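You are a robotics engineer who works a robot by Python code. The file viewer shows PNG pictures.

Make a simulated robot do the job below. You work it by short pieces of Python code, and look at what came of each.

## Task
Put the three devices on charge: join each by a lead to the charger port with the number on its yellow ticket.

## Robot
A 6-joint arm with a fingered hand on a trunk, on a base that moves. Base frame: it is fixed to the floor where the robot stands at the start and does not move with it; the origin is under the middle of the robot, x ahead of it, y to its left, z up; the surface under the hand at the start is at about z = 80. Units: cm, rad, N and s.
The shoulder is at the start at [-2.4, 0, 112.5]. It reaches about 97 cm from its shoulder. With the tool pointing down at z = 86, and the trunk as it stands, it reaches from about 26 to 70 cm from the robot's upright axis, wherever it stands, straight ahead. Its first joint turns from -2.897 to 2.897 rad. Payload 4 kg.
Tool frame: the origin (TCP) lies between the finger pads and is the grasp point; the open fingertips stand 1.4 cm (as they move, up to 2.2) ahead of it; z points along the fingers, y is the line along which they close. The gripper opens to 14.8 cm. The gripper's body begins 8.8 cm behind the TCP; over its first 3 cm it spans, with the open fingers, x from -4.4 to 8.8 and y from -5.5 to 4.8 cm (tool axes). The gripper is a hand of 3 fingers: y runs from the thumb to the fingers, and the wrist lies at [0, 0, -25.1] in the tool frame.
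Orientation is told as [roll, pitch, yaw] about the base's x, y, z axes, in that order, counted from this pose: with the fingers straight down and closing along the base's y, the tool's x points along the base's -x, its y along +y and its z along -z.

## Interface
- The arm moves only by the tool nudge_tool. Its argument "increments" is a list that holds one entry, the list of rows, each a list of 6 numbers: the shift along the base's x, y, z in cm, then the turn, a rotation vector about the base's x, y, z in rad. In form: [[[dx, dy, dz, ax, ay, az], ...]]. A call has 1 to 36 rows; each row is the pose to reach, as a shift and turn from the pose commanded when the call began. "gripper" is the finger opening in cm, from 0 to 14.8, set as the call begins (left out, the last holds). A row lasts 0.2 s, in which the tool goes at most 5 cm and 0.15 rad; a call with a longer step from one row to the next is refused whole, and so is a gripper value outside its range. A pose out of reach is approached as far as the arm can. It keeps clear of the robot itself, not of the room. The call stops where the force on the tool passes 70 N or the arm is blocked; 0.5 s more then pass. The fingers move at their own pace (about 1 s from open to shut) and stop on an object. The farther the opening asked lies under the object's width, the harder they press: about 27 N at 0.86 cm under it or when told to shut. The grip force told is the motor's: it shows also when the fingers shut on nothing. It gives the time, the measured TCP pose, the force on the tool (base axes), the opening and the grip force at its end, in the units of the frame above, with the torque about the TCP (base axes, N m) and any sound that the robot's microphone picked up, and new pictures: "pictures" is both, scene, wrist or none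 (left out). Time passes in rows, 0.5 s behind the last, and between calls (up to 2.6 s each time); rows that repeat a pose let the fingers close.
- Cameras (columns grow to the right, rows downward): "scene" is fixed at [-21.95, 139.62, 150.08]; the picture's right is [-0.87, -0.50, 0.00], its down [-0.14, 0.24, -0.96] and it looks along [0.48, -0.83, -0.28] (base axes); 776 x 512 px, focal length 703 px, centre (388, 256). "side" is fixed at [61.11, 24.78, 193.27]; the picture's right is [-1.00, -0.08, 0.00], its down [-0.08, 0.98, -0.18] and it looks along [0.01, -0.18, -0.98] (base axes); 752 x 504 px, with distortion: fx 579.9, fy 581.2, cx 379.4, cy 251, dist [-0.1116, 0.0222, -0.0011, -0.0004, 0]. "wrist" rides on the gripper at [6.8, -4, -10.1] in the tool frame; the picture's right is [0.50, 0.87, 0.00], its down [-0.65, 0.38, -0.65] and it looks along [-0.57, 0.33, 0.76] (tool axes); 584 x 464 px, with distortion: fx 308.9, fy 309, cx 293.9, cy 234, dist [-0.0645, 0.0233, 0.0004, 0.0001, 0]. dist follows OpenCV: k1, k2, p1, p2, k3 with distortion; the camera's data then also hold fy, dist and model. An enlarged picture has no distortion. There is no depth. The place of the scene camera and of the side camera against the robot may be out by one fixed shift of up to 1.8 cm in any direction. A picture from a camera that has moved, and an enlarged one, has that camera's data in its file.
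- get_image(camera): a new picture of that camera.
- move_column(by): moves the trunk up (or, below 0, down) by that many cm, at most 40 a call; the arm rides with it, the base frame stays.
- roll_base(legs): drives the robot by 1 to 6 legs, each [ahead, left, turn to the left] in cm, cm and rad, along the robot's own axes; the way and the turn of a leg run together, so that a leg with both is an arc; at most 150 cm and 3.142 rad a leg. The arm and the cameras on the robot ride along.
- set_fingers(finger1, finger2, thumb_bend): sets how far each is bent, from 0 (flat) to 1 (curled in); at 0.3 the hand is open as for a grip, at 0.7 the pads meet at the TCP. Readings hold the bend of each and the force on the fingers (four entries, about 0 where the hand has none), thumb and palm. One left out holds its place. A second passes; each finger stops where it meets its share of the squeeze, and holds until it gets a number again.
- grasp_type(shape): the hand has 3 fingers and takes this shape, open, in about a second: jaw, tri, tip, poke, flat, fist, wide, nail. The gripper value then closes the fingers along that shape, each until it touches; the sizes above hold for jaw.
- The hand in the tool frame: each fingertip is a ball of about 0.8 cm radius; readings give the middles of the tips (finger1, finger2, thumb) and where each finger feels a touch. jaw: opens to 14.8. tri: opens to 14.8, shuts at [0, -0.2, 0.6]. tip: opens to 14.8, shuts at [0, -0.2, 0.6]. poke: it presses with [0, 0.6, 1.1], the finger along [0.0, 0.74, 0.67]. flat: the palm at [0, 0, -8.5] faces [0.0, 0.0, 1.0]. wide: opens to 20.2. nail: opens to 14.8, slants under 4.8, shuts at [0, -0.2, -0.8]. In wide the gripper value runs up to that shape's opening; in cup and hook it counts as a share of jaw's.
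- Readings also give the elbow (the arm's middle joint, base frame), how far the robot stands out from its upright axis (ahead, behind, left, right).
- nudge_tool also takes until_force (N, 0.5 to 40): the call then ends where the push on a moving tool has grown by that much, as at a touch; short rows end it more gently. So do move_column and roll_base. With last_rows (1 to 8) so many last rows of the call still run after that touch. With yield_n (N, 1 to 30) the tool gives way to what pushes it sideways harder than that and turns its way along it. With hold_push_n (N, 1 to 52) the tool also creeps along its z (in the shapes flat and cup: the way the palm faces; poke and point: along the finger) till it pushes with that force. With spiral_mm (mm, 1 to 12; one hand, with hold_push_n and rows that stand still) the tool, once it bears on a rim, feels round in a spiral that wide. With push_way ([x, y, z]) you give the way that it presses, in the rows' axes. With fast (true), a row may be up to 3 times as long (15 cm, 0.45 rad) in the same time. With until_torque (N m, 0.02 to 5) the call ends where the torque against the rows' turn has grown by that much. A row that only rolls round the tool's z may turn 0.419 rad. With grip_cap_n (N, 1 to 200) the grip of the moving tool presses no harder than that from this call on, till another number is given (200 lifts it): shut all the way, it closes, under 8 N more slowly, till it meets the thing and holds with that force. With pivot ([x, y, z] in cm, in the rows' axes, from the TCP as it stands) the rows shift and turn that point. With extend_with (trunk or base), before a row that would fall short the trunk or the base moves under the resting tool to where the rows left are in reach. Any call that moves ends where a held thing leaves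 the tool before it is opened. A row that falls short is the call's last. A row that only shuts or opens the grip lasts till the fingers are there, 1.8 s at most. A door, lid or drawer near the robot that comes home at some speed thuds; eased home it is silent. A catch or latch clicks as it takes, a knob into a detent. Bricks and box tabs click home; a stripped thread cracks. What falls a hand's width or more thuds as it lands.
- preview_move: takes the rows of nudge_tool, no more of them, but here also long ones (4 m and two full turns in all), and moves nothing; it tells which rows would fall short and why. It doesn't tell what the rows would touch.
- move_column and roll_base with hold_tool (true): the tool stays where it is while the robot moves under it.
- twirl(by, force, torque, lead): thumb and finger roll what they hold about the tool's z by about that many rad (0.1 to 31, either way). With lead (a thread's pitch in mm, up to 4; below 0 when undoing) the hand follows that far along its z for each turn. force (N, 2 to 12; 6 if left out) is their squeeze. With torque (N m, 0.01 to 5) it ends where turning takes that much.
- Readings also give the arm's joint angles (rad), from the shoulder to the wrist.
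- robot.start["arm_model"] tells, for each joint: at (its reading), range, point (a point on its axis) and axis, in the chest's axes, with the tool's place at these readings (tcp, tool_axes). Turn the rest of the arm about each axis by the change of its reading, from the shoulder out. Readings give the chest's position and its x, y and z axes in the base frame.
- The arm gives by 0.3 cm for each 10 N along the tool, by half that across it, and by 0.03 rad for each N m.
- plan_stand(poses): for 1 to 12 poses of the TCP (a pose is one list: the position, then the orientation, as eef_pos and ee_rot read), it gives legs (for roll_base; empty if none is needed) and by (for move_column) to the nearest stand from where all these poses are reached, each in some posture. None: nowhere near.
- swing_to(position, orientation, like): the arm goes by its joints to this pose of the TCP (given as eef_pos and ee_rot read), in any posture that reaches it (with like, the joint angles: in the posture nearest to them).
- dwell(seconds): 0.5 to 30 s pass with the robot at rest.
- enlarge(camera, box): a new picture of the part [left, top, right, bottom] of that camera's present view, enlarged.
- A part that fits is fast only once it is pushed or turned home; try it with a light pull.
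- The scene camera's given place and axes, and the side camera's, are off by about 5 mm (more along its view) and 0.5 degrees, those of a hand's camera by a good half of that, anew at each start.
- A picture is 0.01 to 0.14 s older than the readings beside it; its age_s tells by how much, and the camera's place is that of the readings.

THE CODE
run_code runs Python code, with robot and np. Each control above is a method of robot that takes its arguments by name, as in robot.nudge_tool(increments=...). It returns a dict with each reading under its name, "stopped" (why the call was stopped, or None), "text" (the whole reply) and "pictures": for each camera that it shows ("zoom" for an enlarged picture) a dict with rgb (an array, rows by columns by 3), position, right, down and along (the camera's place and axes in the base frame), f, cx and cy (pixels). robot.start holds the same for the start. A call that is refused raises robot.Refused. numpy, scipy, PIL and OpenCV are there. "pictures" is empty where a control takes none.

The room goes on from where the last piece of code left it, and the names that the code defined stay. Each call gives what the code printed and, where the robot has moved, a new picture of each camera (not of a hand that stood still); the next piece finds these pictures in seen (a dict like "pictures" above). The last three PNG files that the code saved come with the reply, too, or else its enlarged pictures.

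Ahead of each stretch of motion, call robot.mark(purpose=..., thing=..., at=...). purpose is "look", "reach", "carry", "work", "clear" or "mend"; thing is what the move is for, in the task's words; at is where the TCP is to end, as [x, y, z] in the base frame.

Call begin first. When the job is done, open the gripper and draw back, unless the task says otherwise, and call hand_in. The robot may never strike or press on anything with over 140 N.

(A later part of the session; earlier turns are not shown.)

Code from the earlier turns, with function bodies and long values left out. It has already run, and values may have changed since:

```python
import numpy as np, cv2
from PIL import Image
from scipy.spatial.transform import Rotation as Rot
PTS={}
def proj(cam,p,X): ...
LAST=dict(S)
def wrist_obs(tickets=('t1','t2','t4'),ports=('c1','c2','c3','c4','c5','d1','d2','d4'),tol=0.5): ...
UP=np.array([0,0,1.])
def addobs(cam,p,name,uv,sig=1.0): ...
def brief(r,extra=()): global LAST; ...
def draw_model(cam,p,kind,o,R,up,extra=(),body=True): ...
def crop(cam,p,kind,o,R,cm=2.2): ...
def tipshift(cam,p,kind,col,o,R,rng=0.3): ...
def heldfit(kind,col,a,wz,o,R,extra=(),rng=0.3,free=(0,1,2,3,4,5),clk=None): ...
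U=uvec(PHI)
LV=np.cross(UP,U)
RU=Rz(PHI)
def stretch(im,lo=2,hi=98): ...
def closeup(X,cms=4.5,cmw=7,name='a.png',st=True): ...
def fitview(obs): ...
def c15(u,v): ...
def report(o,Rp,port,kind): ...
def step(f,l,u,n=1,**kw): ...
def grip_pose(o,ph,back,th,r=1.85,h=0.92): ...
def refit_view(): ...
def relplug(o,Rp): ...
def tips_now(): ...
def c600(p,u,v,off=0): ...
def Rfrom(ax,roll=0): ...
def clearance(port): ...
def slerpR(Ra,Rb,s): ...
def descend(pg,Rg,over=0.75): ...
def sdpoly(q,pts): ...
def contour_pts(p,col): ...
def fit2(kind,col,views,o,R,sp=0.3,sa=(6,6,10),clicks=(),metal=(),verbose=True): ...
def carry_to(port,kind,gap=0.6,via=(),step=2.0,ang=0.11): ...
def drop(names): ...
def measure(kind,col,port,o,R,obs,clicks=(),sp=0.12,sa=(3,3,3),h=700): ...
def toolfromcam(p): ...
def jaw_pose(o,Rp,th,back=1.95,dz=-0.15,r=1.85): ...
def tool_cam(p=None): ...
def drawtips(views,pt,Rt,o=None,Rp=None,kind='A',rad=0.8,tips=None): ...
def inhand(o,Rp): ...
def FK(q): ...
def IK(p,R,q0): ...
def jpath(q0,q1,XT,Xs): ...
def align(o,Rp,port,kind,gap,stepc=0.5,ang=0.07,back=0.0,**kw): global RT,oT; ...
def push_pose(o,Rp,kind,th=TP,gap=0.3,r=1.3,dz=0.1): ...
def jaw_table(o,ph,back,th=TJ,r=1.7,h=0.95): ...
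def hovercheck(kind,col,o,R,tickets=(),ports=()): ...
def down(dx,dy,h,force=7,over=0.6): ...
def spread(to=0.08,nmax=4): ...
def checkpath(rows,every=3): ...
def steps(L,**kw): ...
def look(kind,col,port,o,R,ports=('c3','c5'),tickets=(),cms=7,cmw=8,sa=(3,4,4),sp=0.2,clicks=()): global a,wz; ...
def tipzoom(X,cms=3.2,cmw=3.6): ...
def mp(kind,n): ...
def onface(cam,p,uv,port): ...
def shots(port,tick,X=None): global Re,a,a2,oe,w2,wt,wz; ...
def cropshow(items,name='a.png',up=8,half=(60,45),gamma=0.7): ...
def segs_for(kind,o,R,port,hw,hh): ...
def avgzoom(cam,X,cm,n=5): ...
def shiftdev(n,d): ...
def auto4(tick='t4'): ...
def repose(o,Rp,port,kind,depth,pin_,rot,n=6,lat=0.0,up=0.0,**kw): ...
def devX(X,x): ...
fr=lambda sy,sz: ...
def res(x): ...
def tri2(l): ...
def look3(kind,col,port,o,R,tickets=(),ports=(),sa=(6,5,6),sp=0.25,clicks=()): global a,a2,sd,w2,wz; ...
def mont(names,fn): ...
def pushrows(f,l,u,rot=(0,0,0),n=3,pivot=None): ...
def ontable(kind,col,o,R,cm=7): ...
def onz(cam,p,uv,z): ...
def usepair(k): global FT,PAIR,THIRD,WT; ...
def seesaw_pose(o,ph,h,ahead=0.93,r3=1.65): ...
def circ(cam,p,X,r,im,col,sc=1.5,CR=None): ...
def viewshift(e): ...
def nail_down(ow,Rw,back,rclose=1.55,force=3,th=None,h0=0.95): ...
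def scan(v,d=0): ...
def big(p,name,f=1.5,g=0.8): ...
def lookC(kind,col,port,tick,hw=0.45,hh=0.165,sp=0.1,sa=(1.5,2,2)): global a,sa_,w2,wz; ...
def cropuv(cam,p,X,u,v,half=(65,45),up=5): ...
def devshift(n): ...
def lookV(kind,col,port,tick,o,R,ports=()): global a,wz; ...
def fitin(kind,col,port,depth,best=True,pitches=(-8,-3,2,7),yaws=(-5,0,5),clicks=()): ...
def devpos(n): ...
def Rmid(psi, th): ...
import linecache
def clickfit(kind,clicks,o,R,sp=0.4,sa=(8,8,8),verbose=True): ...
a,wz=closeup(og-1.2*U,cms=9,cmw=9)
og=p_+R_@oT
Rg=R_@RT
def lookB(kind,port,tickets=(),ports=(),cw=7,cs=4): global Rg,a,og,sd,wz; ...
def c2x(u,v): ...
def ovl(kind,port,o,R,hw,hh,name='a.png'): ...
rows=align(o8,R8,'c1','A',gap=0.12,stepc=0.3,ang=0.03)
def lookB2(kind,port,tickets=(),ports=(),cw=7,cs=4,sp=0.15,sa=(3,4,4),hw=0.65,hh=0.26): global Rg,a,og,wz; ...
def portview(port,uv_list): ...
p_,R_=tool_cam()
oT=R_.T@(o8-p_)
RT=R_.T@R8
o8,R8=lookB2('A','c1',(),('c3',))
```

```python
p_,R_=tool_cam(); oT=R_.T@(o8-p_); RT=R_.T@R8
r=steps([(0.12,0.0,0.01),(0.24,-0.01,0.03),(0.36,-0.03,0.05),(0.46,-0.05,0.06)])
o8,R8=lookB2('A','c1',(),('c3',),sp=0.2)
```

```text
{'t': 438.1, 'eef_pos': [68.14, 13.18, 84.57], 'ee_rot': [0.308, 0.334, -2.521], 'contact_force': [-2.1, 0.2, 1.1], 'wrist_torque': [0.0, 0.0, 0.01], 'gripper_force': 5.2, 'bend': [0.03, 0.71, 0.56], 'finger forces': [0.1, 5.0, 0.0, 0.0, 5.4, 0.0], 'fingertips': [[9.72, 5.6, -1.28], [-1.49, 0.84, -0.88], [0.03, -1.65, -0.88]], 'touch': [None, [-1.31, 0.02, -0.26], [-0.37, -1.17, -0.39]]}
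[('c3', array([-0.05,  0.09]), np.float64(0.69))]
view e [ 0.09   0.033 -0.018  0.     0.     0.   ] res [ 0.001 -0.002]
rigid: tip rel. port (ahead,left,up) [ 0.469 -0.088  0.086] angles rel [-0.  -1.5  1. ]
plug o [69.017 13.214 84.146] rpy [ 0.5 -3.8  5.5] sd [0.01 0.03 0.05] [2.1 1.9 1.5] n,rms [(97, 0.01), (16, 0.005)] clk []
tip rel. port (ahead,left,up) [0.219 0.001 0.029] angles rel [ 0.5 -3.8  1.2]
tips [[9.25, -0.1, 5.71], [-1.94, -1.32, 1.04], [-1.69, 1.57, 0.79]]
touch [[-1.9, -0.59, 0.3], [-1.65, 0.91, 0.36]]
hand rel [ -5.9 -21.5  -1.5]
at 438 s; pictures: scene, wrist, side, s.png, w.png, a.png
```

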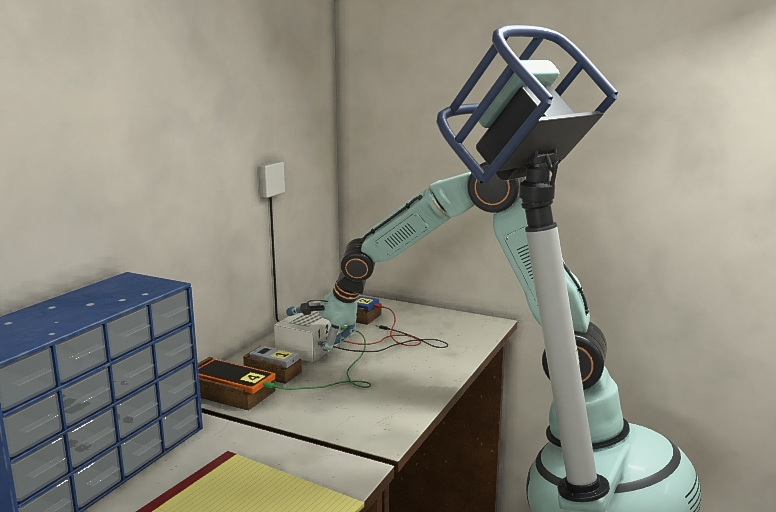

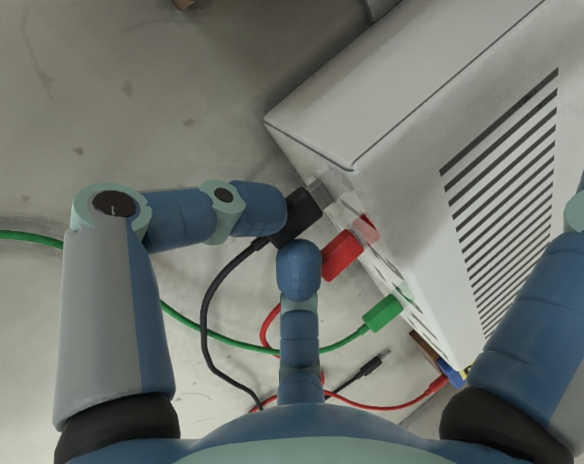

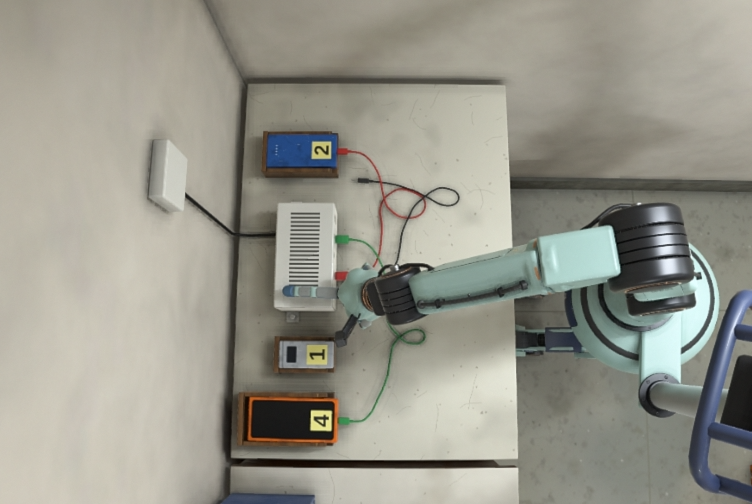

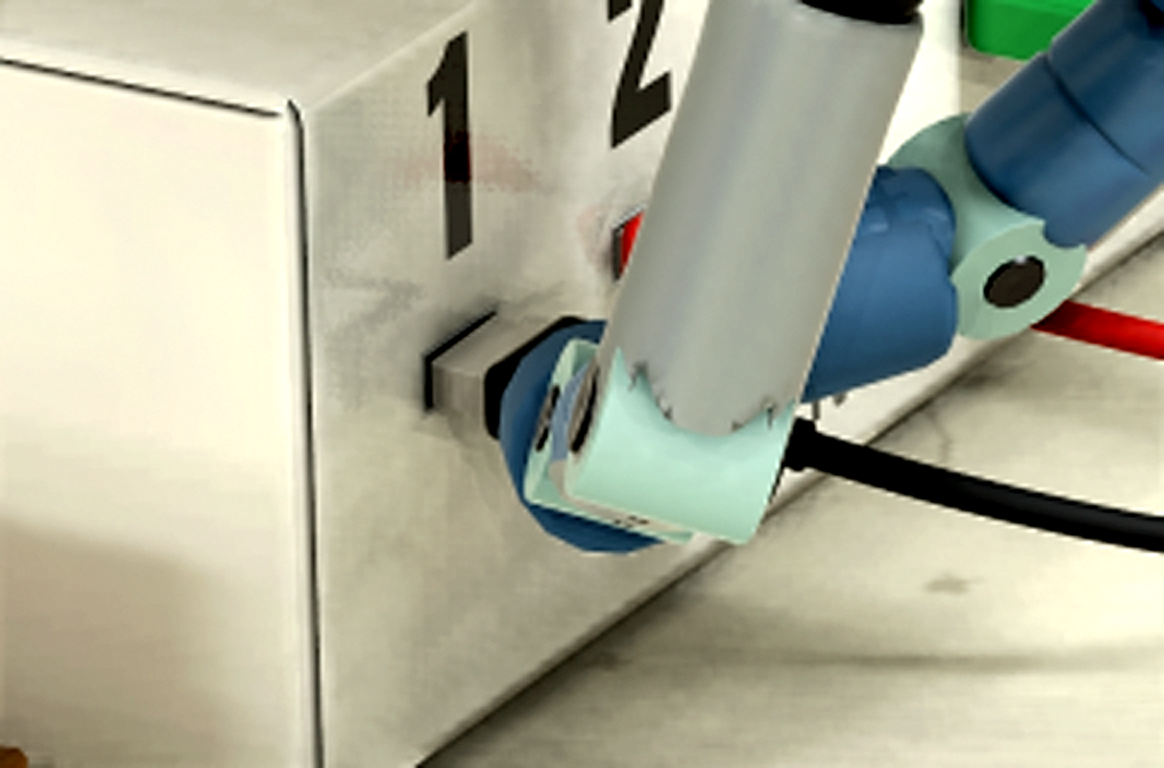

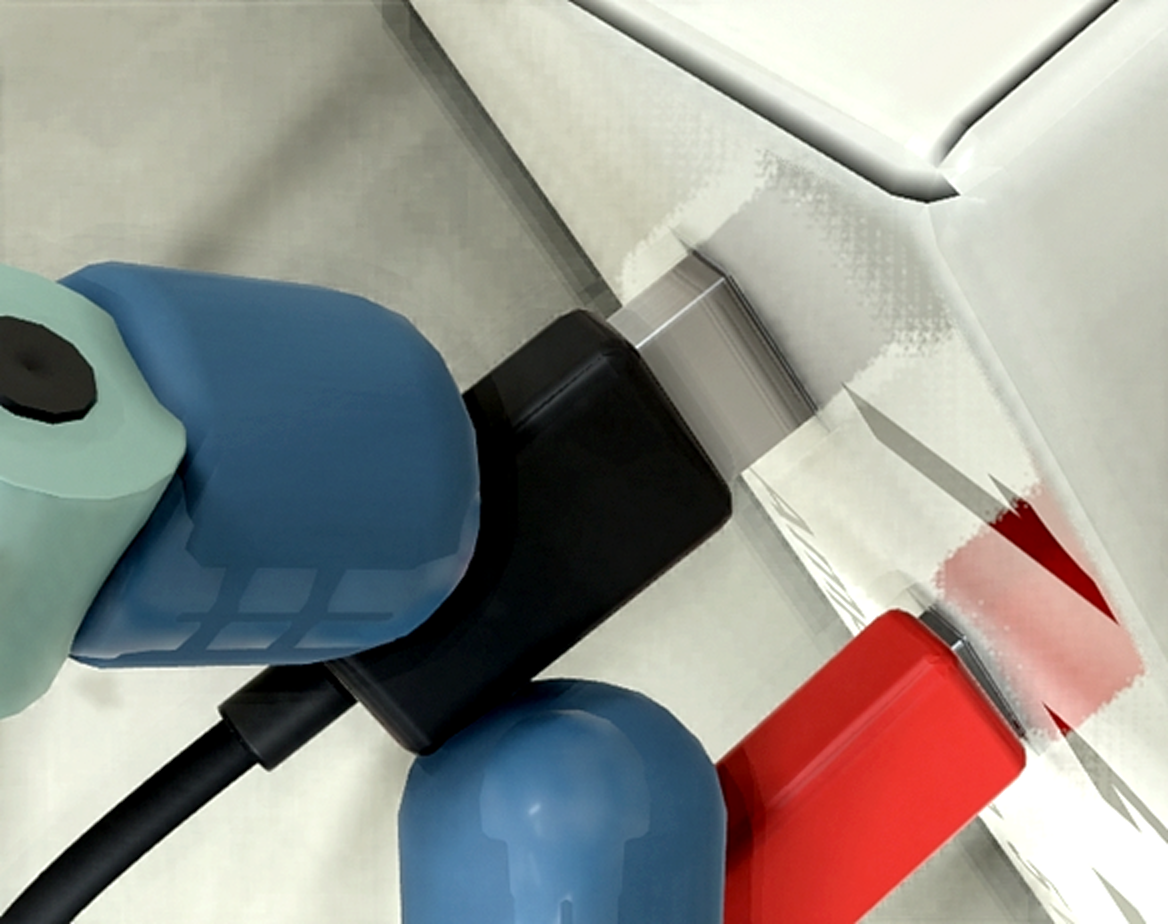

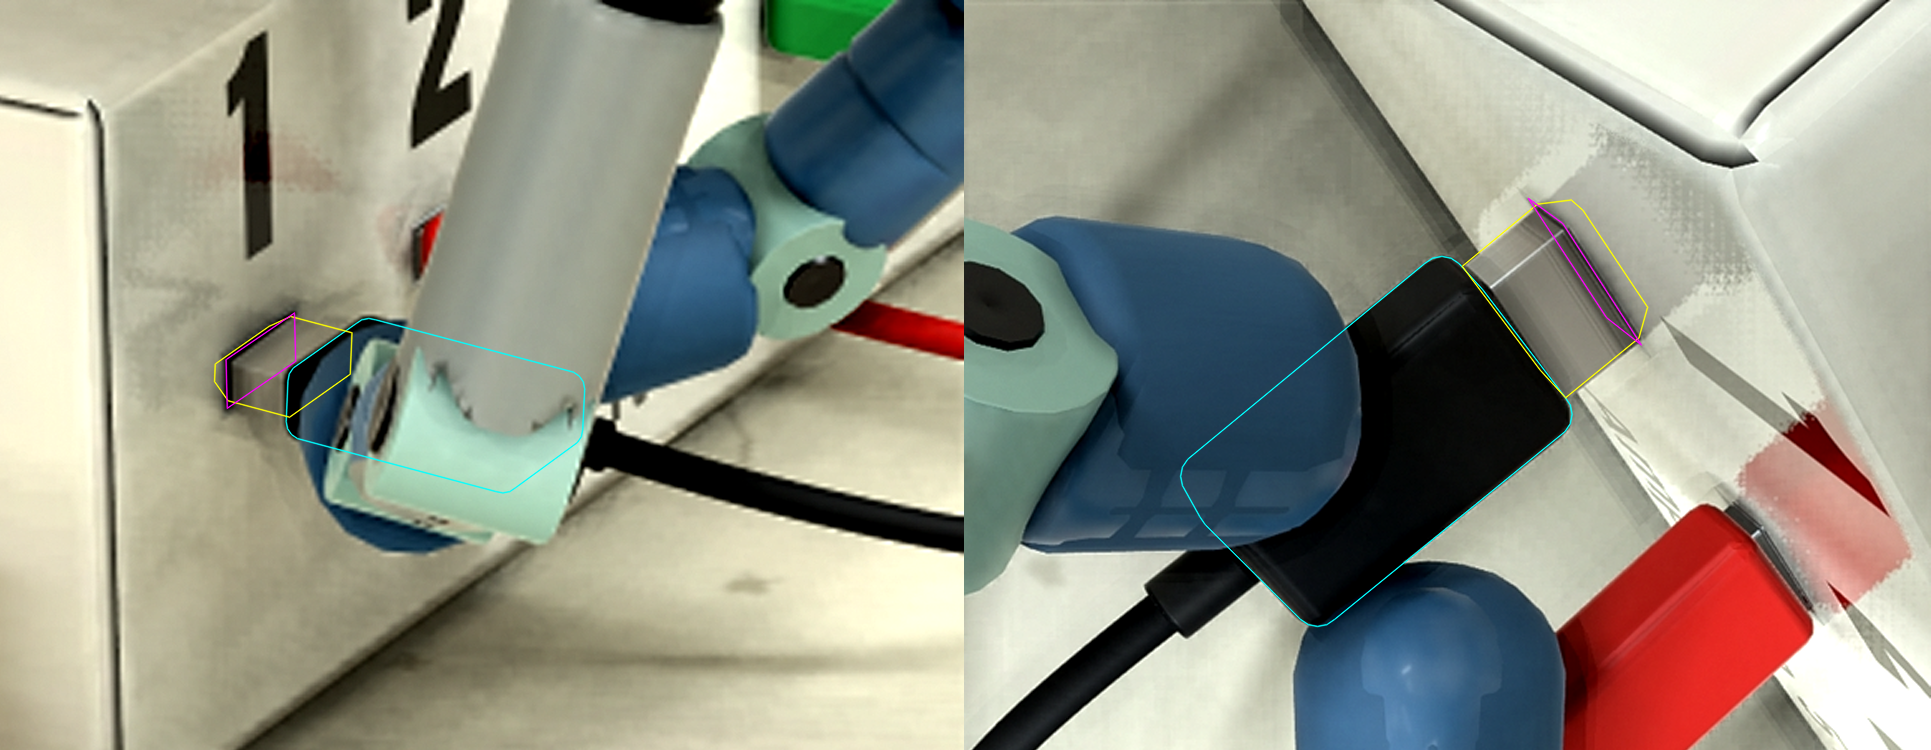

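```python
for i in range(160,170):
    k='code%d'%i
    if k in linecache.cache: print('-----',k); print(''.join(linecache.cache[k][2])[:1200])
for nm in ('og10','og11','og12','og13'):
    if nm in globals():
        try: print(nm,end=' '); report(globals()[nm],globals()['R'+nm[1:]],'c4','A')
        except Exception as e: print(e)
```

```text
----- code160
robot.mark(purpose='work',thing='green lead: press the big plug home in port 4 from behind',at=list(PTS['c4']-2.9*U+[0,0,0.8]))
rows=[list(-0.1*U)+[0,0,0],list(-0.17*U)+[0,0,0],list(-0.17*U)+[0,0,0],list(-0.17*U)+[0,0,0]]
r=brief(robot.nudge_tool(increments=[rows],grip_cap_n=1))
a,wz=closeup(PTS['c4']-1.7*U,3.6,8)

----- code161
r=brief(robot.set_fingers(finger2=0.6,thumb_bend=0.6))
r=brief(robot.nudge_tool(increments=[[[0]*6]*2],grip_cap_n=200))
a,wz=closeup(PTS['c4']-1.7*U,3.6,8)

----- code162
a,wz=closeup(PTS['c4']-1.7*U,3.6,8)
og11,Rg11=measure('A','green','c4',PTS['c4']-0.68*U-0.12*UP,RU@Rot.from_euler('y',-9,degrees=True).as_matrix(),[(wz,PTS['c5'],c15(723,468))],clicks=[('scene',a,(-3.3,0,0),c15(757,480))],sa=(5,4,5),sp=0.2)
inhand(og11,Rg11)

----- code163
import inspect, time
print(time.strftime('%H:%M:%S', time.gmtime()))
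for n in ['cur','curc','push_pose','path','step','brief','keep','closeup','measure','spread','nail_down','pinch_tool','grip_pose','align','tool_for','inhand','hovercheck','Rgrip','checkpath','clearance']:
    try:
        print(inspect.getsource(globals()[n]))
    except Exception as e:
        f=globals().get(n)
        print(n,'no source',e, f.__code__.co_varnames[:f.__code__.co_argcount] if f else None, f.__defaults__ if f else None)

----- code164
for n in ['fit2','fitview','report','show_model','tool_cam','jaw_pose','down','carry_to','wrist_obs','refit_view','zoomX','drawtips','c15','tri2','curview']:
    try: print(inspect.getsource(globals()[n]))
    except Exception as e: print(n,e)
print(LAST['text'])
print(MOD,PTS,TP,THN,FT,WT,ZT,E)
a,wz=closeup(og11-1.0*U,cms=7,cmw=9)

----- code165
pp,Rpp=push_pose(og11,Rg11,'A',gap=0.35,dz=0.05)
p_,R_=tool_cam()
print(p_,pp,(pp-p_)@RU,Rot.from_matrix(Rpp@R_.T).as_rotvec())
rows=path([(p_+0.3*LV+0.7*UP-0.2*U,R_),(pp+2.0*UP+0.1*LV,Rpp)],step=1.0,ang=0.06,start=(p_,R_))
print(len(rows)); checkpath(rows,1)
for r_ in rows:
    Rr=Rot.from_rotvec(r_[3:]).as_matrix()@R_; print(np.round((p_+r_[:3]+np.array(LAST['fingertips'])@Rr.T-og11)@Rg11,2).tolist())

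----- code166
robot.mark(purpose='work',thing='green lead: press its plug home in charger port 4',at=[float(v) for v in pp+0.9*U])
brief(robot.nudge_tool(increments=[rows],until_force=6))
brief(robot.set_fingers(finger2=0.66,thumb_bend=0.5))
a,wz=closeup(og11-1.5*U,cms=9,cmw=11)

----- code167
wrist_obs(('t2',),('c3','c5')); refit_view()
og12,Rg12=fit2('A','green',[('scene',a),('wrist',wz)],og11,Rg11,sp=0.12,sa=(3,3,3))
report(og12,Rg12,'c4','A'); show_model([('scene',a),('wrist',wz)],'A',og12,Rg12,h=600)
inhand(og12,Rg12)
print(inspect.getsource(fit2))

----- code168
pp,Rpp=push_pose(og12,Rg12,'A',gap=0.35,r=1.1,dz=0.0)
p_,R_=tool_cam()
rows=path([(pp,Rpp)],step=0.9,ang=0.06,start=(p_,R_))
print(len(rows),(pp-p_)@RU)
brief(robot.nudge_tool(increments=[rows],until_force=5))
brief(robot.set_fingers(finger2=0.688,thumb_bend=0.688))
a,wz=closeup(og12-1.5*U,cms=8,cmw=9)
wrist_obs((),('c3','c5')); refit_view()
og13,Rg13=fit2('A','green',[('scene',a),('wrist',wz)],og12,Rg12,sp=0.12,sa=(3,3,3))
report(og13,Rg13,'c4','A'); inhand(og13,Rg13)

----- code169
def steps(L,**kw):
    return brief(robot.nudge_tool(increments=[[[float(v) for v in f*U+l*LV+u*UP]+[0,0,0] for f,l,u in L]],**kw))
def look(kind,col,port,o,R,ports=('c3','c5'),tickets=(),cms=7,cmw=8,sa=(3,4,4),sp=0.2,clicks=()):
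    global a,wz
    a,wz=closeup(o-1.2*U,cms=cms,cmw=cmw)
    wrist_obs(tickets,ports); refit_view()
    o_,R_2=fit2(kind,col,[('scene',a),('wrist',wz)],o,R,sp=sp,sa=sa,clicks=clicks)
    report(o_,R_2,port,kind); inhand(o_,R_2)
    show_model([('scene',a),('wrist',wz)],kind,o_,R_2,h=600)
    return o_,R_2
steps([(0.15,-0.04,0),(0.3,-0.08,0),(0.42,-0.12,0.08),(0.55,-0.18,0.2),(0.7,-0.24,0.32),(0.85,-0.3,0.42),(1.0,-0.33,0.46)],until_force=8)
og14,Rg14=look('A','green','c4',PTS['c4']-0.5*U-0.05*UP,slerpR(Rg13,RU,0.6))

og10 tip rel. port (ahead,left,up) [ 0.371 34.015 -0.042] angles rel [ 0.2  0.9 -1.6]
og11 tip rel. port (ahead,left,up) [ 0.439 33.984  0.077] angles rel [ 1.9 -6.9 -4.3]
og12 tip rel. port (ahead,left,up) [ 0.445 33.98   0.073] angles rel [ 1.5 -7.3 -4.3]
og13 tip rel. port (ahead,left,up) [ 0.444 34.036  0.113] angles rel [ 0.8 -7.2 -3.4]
at 438 s; pictures: none, as the robot has not moved
```

```python
p_,R_=tool_cam(); oT=R_.T@(o8-p_); RT=R_.T@R8
r=steps([(0.06,0.13,-0.03),(0.12,-0.13,-0.03),(0.18,0.0,-0.03)])
o8,R8=lookB2('A','c1',(),('c3',),sp=0.2)
```

```text
{'t': 439.1, 'eef_pos': [68.42, 13.21, 84.42], 'ee_rot': [0.308, 0.334, -2.521], 'contact_force': [-2.2, -0.3, -0.3], 'wrist_torque': [0.01, 0.01, -0.02], 'gripper_force': 4.9, 'bend': [0.03, 0.71, 0.56], 'finger forces': [0.0, 4.9, 0.0, 0.0, 4.7, 0.1], 'fingertips': [[9.72, 5.6, -1.28], [-1.49, 0.84, -0.88], [0.03, -1.65, -0.88]], 'touch': [None, [-1.27, 0.16, -0.16], [-0.43, -1.24, -0.12]]}
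[('c3', 'no')]
no points in this view
rigid: tip rel. port (ahead,left,up) [ 0.4    0.014 -0.052] angles rel [ 0.5 -3.8  1.2]
plug o [68.967 13.193 84.   ] rpy [ 0.5 -8.2  4.2] sd [0.02 0.09 0.12] [2.6 2.3 1.8] n,rms [(95, 0.012)] clk []
tip rel. port (ahead,left,up) [ 0.16  -0.035 -0.047] angles rel [ 0.5 -8.2 -0.1]
tips [[9.91, 0.12, 5.0], [-1.59, -1.33, 1.22], [-1.41, 1.57, 0.95]]
touch [[-1.49, -0.71, 0.42], [-1.4, 0.91, 0.23]]
hand rel [ -5.9 -17.1  -0.3]
at 439 s; pictures: scene, wrist, side, s.png, w.png, a.png
```

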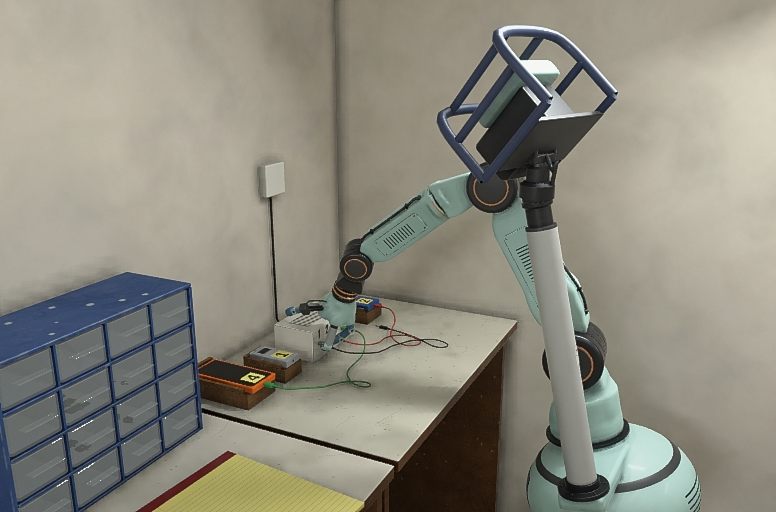

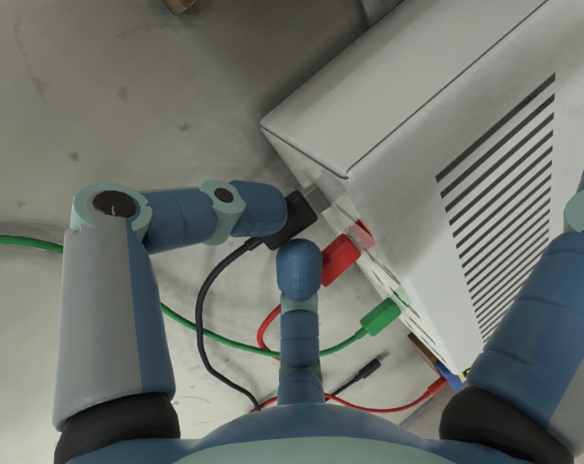

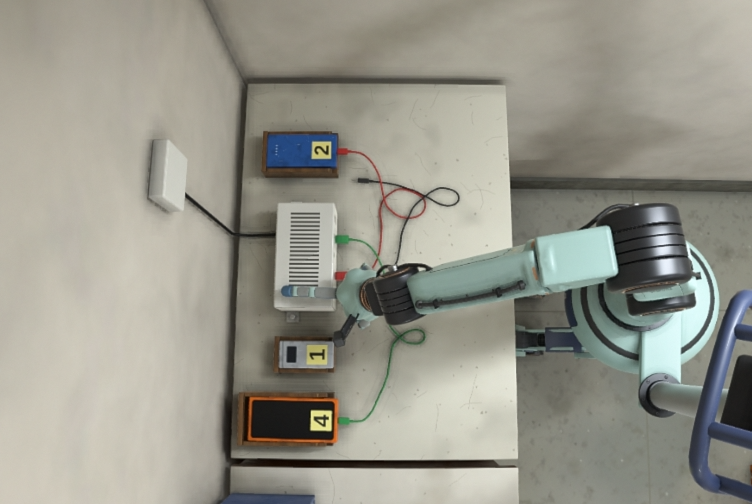

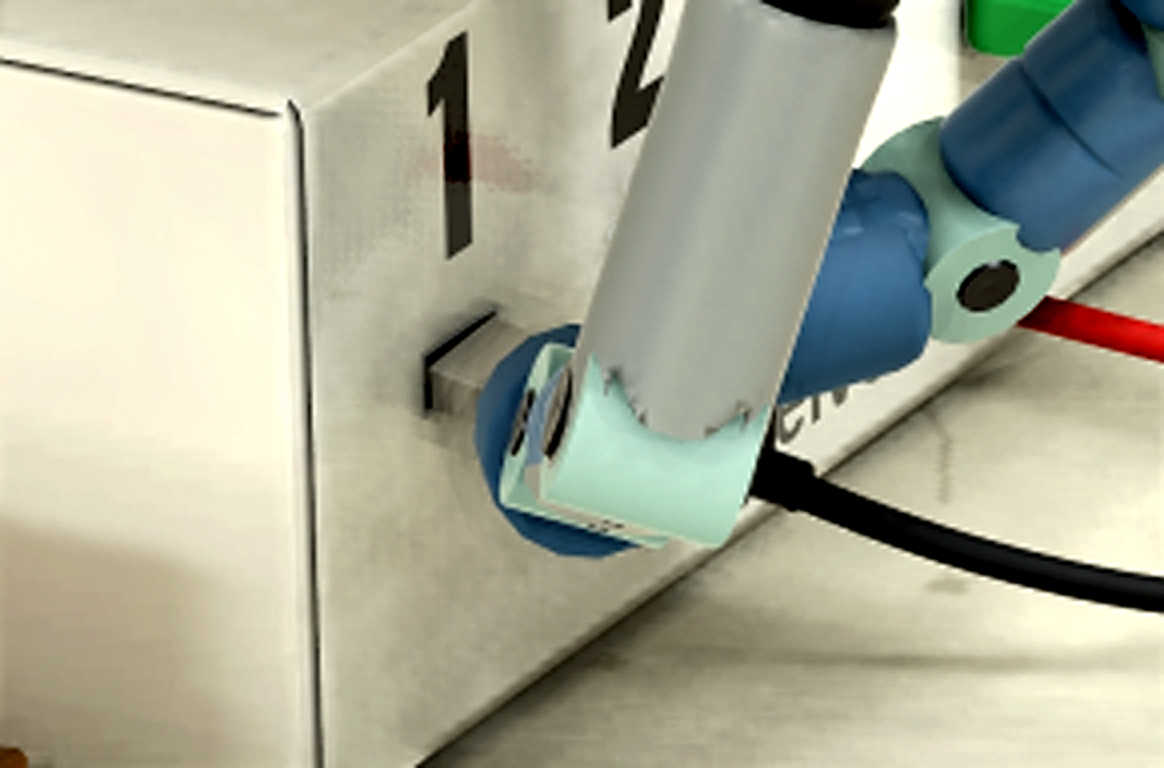

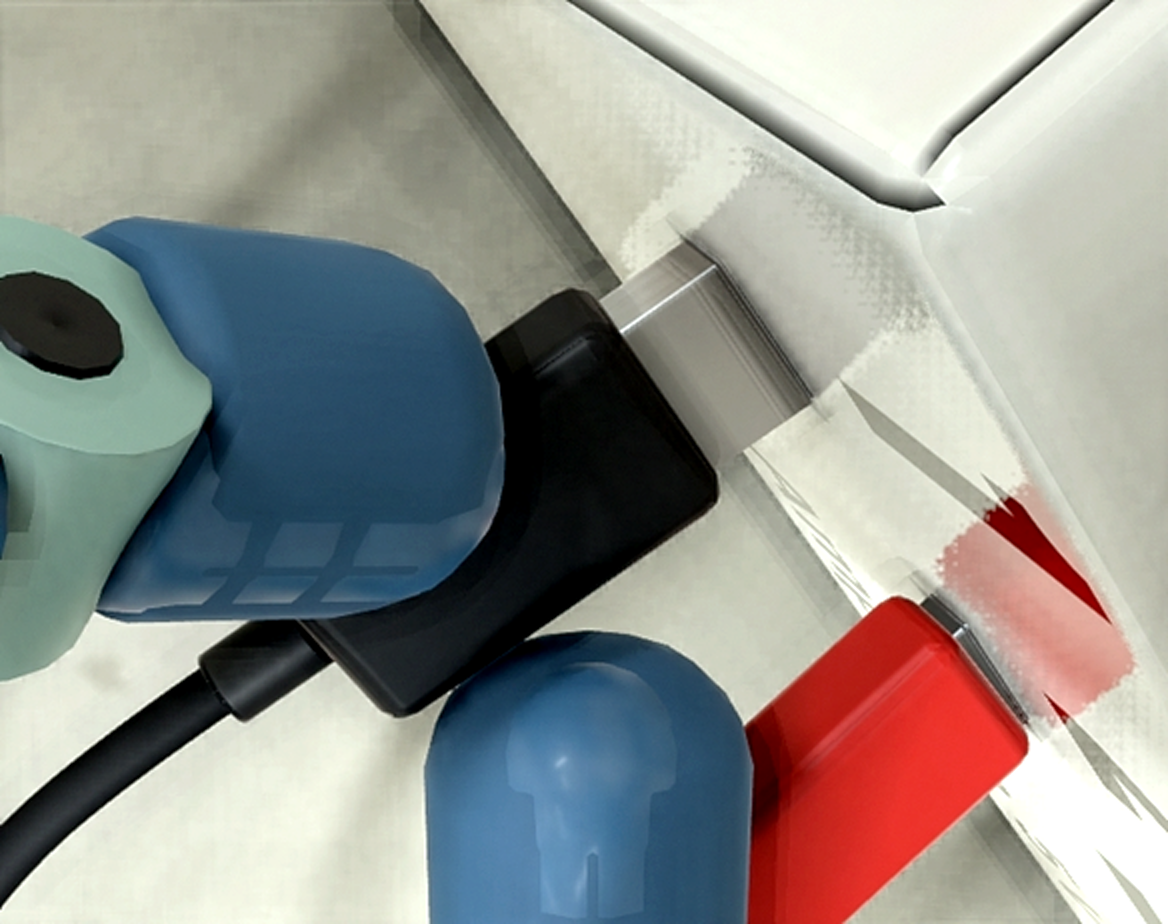

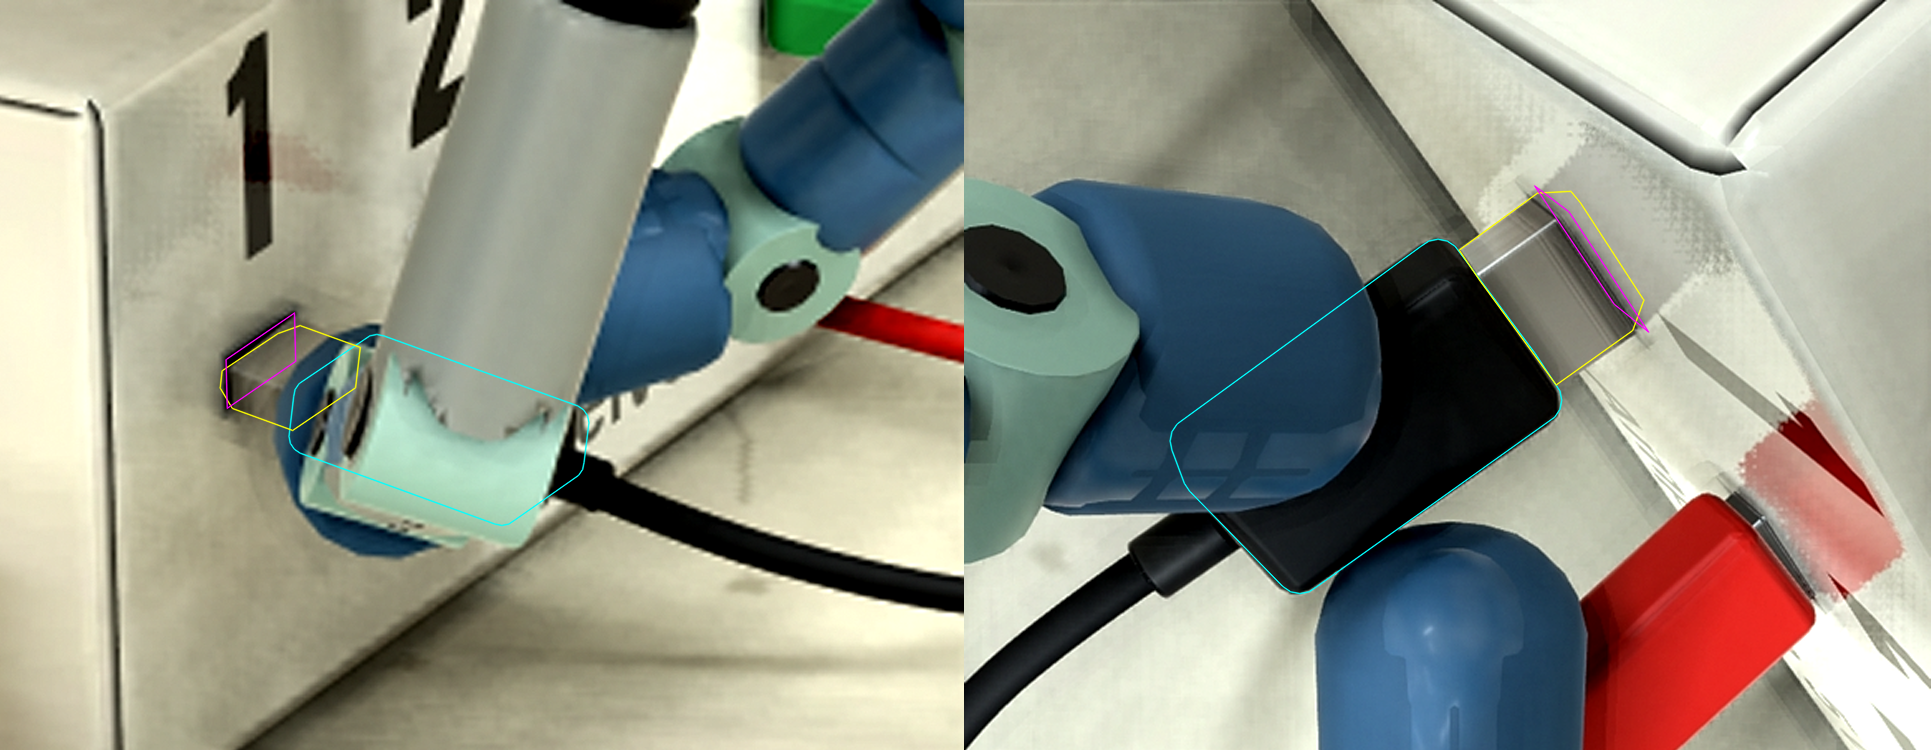

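```python
r=brief(robot.set_fingers(thumb_bend=0.35))
wz=avgzoom('wrist',PTS['c1']-1.4*U,7,n=1); a=avgzoom('scene',PTS['c1']-1.4*U,4,n=2); big(a,'s.png',1.5); big(wz,'w.png',2,0.7)
```

```text
{'t': 440.4, 'eef_pos': [68.47, 13.24, 84.37], 'ee_rot': [0.308, 0.334, -2.521], 'contact_force': [-0.1, 0.0, 0.3], 'mean force': [-0.38, -0.31, -0.18], 'wrist_torque': [0.04, -0.01, 0.0], 'gripper_force': 0.2, 'bend': [0.03, 0.71, 0.43], 'finger forces': [0.1, 0.2, 0.0, 0.0, 0.0, 0.0], 'fingertips': [[9.72, 5.6, -1.28], [-1.49, 0.84, -0.88], [0.09, -3.84, -0.1]]}
at 440 s; pictures: scene, wrist, side, s.png, w.png
```

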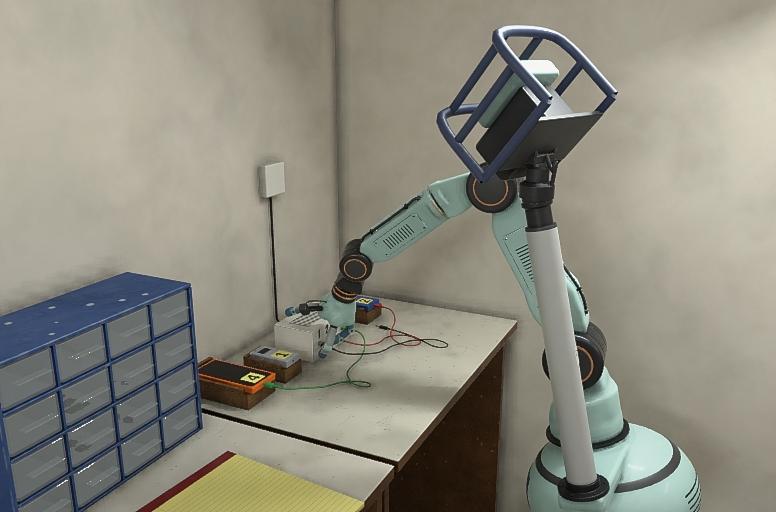

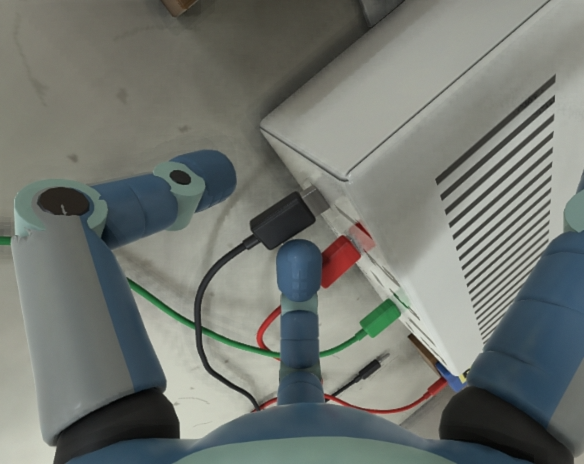

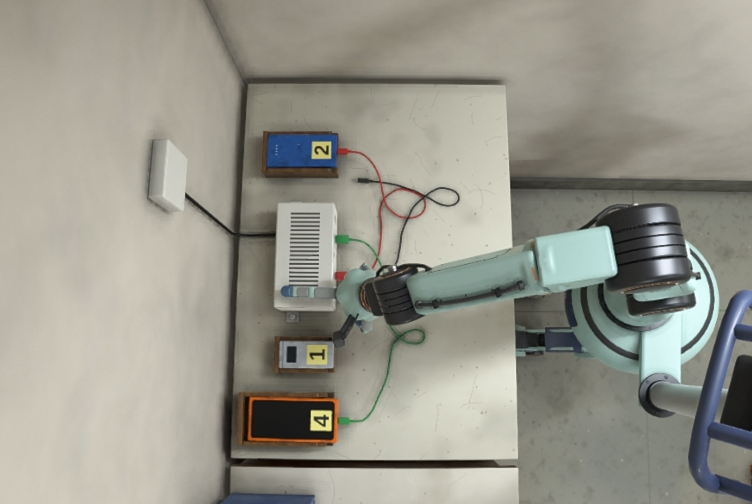

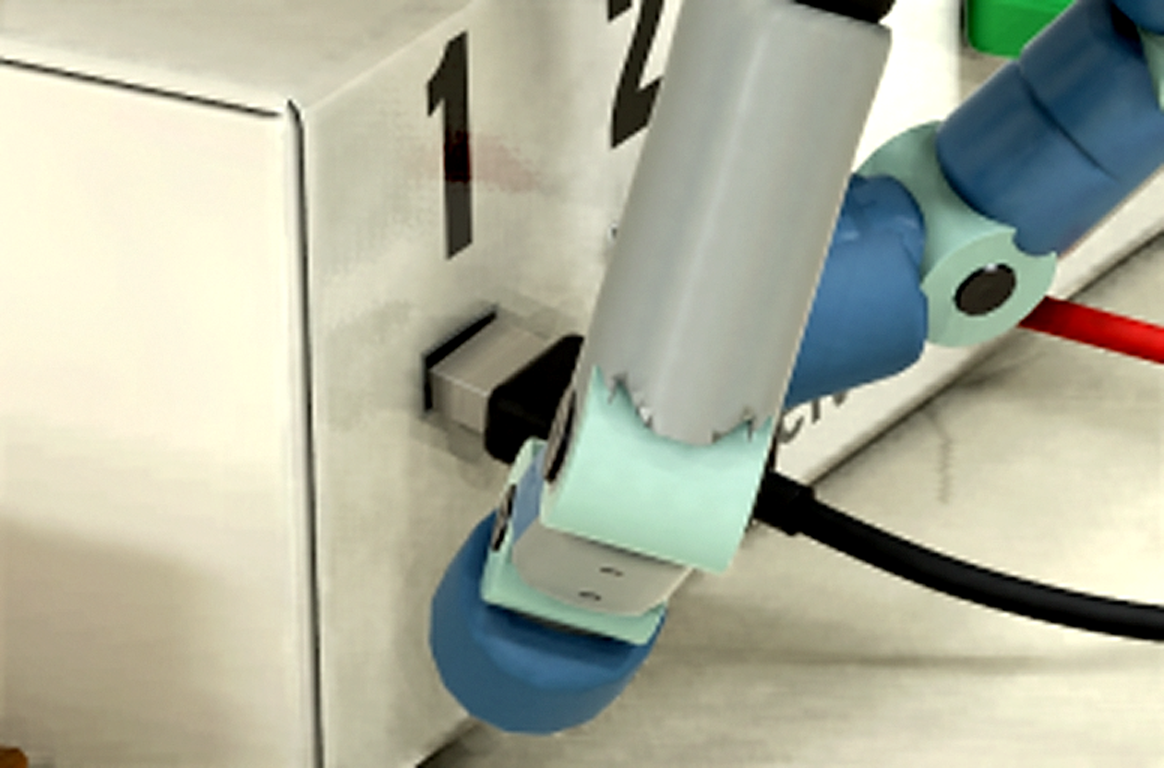

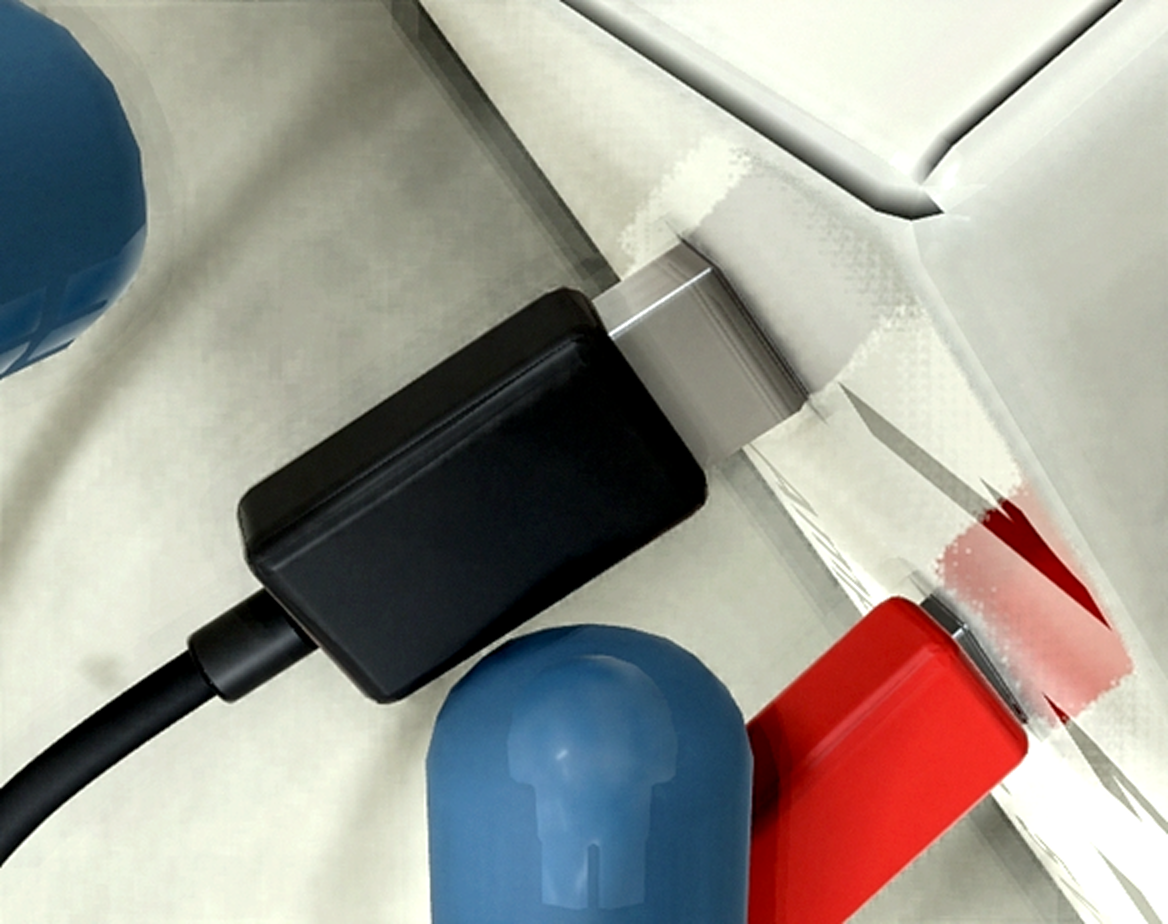

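```python
def portclick(port,corners):
    """corners: {(left sign, up sign): uv in wz} of the port's dark opening"""
    L=[(wz,PTS[port]+a_*0.65*LV+b_*0.26*UP,uv) for (a_,b_),uv in corners.items()]
    return L
cz_=avgzoom('wrist',PTS['c1']-0.2*U,3,n=2); big(cz_,'w.png',2,0.7)
print(proj('wrist',cz_,np.array([PTS['c1']+a_*0.65*LV+b_*0.26*UP for a_,b_ in ((1,1),(-1,1),(-1,-1),(1,-1))]))*2)
wrist_obs((),('c3','c5'))
```

```text
[[574.063 278.096]
 [799.046 615.694]
 [702.017 536.837]
 [477.907 204.744]]
[('c3', 'no'), ('c5', 'no')]
at 440 s; pictures: w.png
```

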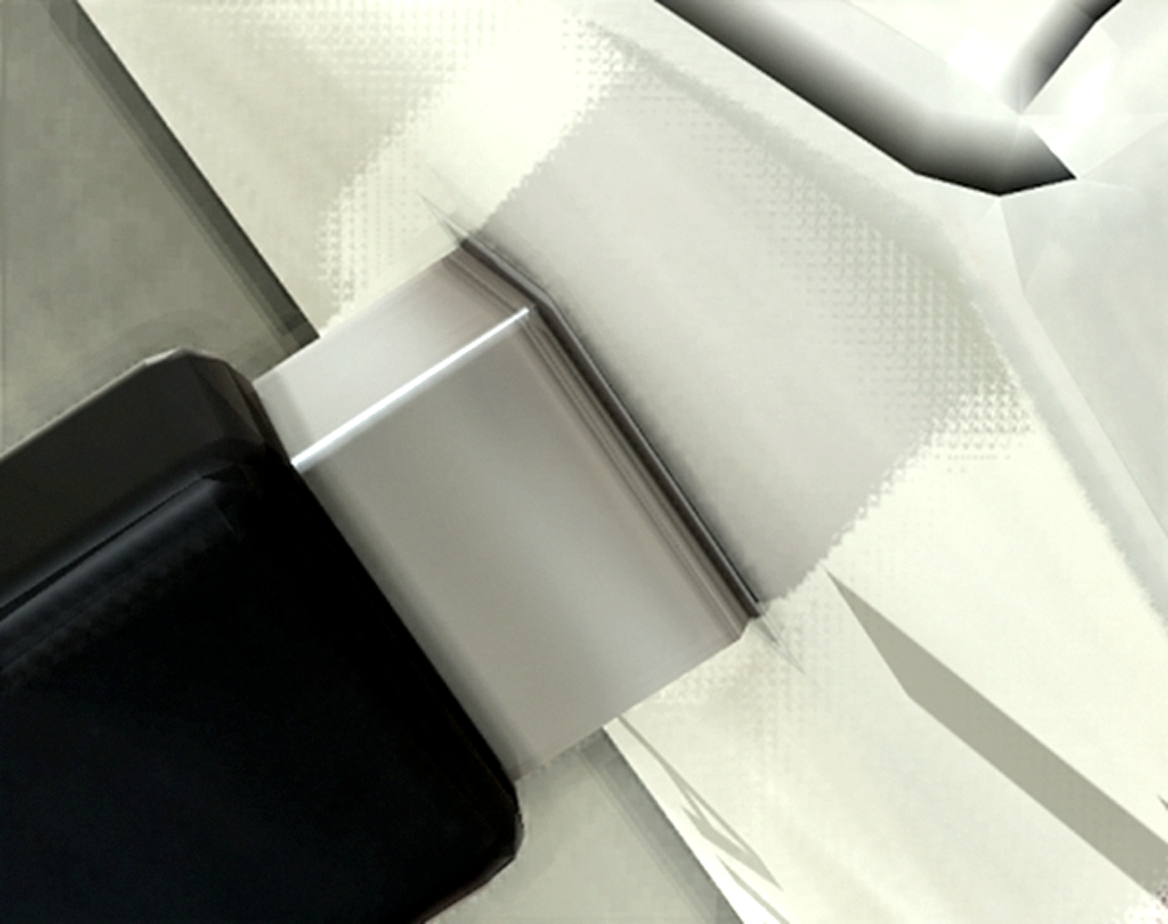

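```python
P_=lambda a_,b_,port='c1': PTS[port]+a_*0.65*LV+b_*0.26*UP
fitview([(cz_,P_(1,-1),c2x(436,212)),(cz_,P_(1,1),c2x(545,303)),(cz_,P_(-1,1),c2x(774,640))])
Rg=RU@Rot.from_euler('y',-12,degrees=True).as_matrix(); og=PTS['c1']+0.18*U-Rg@[0.9,0,0]
ck=[('wrist',wz,(-3.3,0,0),c2x(207,668)),('scene',a,(-3.3,0,0),c15(806,510)),('wrist',cz_,mp('A','trc'),c2x(740,640))]
o8,R8=fit2('A','black',[('wrist',wz),('scene',a)],og,Rg,sp=0.12,sa=(4,4,4),clicks=ck); report(o8,R8,'c1','A'); inhand(o8,R8); ovl('A','c1',o8,R8,0.65,0.26)
pp,Rpp=push_pose(o8,R8,'A',gap=0.4,r=1.1,dz=0.0)
p_,R_=tool_cam(); print(p_,pp,(pp-p_)@RU,np.degrees(Rot.from_matrix(Rpp@R_.T).as_rotvec()))
print('rear centre rel port',(o8+R8@[-2.6,0,0]-PTS['c1'])@RU)
```

```text
view e [ 0.11  -0.058 -0.058 -0.     0.    -0.   ] res [ 0.023  0.026 -0.01  -0.015 -0.012 -0.012]
plug o [69.016 13.179 83.965] rpy [ -1.6 -11.2   2.9] sd [0.01 0.02 0.02] [2.  0.7 0.6] n,rms [(170, 0.017), (20, 0.016)] clk [ 0.02  0.02 -0.03  0.02 -0.01 -0.01]
tip rel. port (ahead,left,up) [ 0.2   -0.073 -0.036] angles rel [ -1.6 -11.2  -1.4]
tips [[10.24, 0.14, 4.4], [-1.4, -1.44, 1.16], [-2.11, 3.35, -0.12]]
hand rel [ -3.5 -14.1   0.4]
[68.614 13.158 84.325] [65.528 12.978 84.255] [-3.091  0.052 -0.07 ] [ 5.051 -4.371  3.015]
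rear centre rel port [-3.232  0.009 -0.715]
at 440 s; pictures: a.png
```

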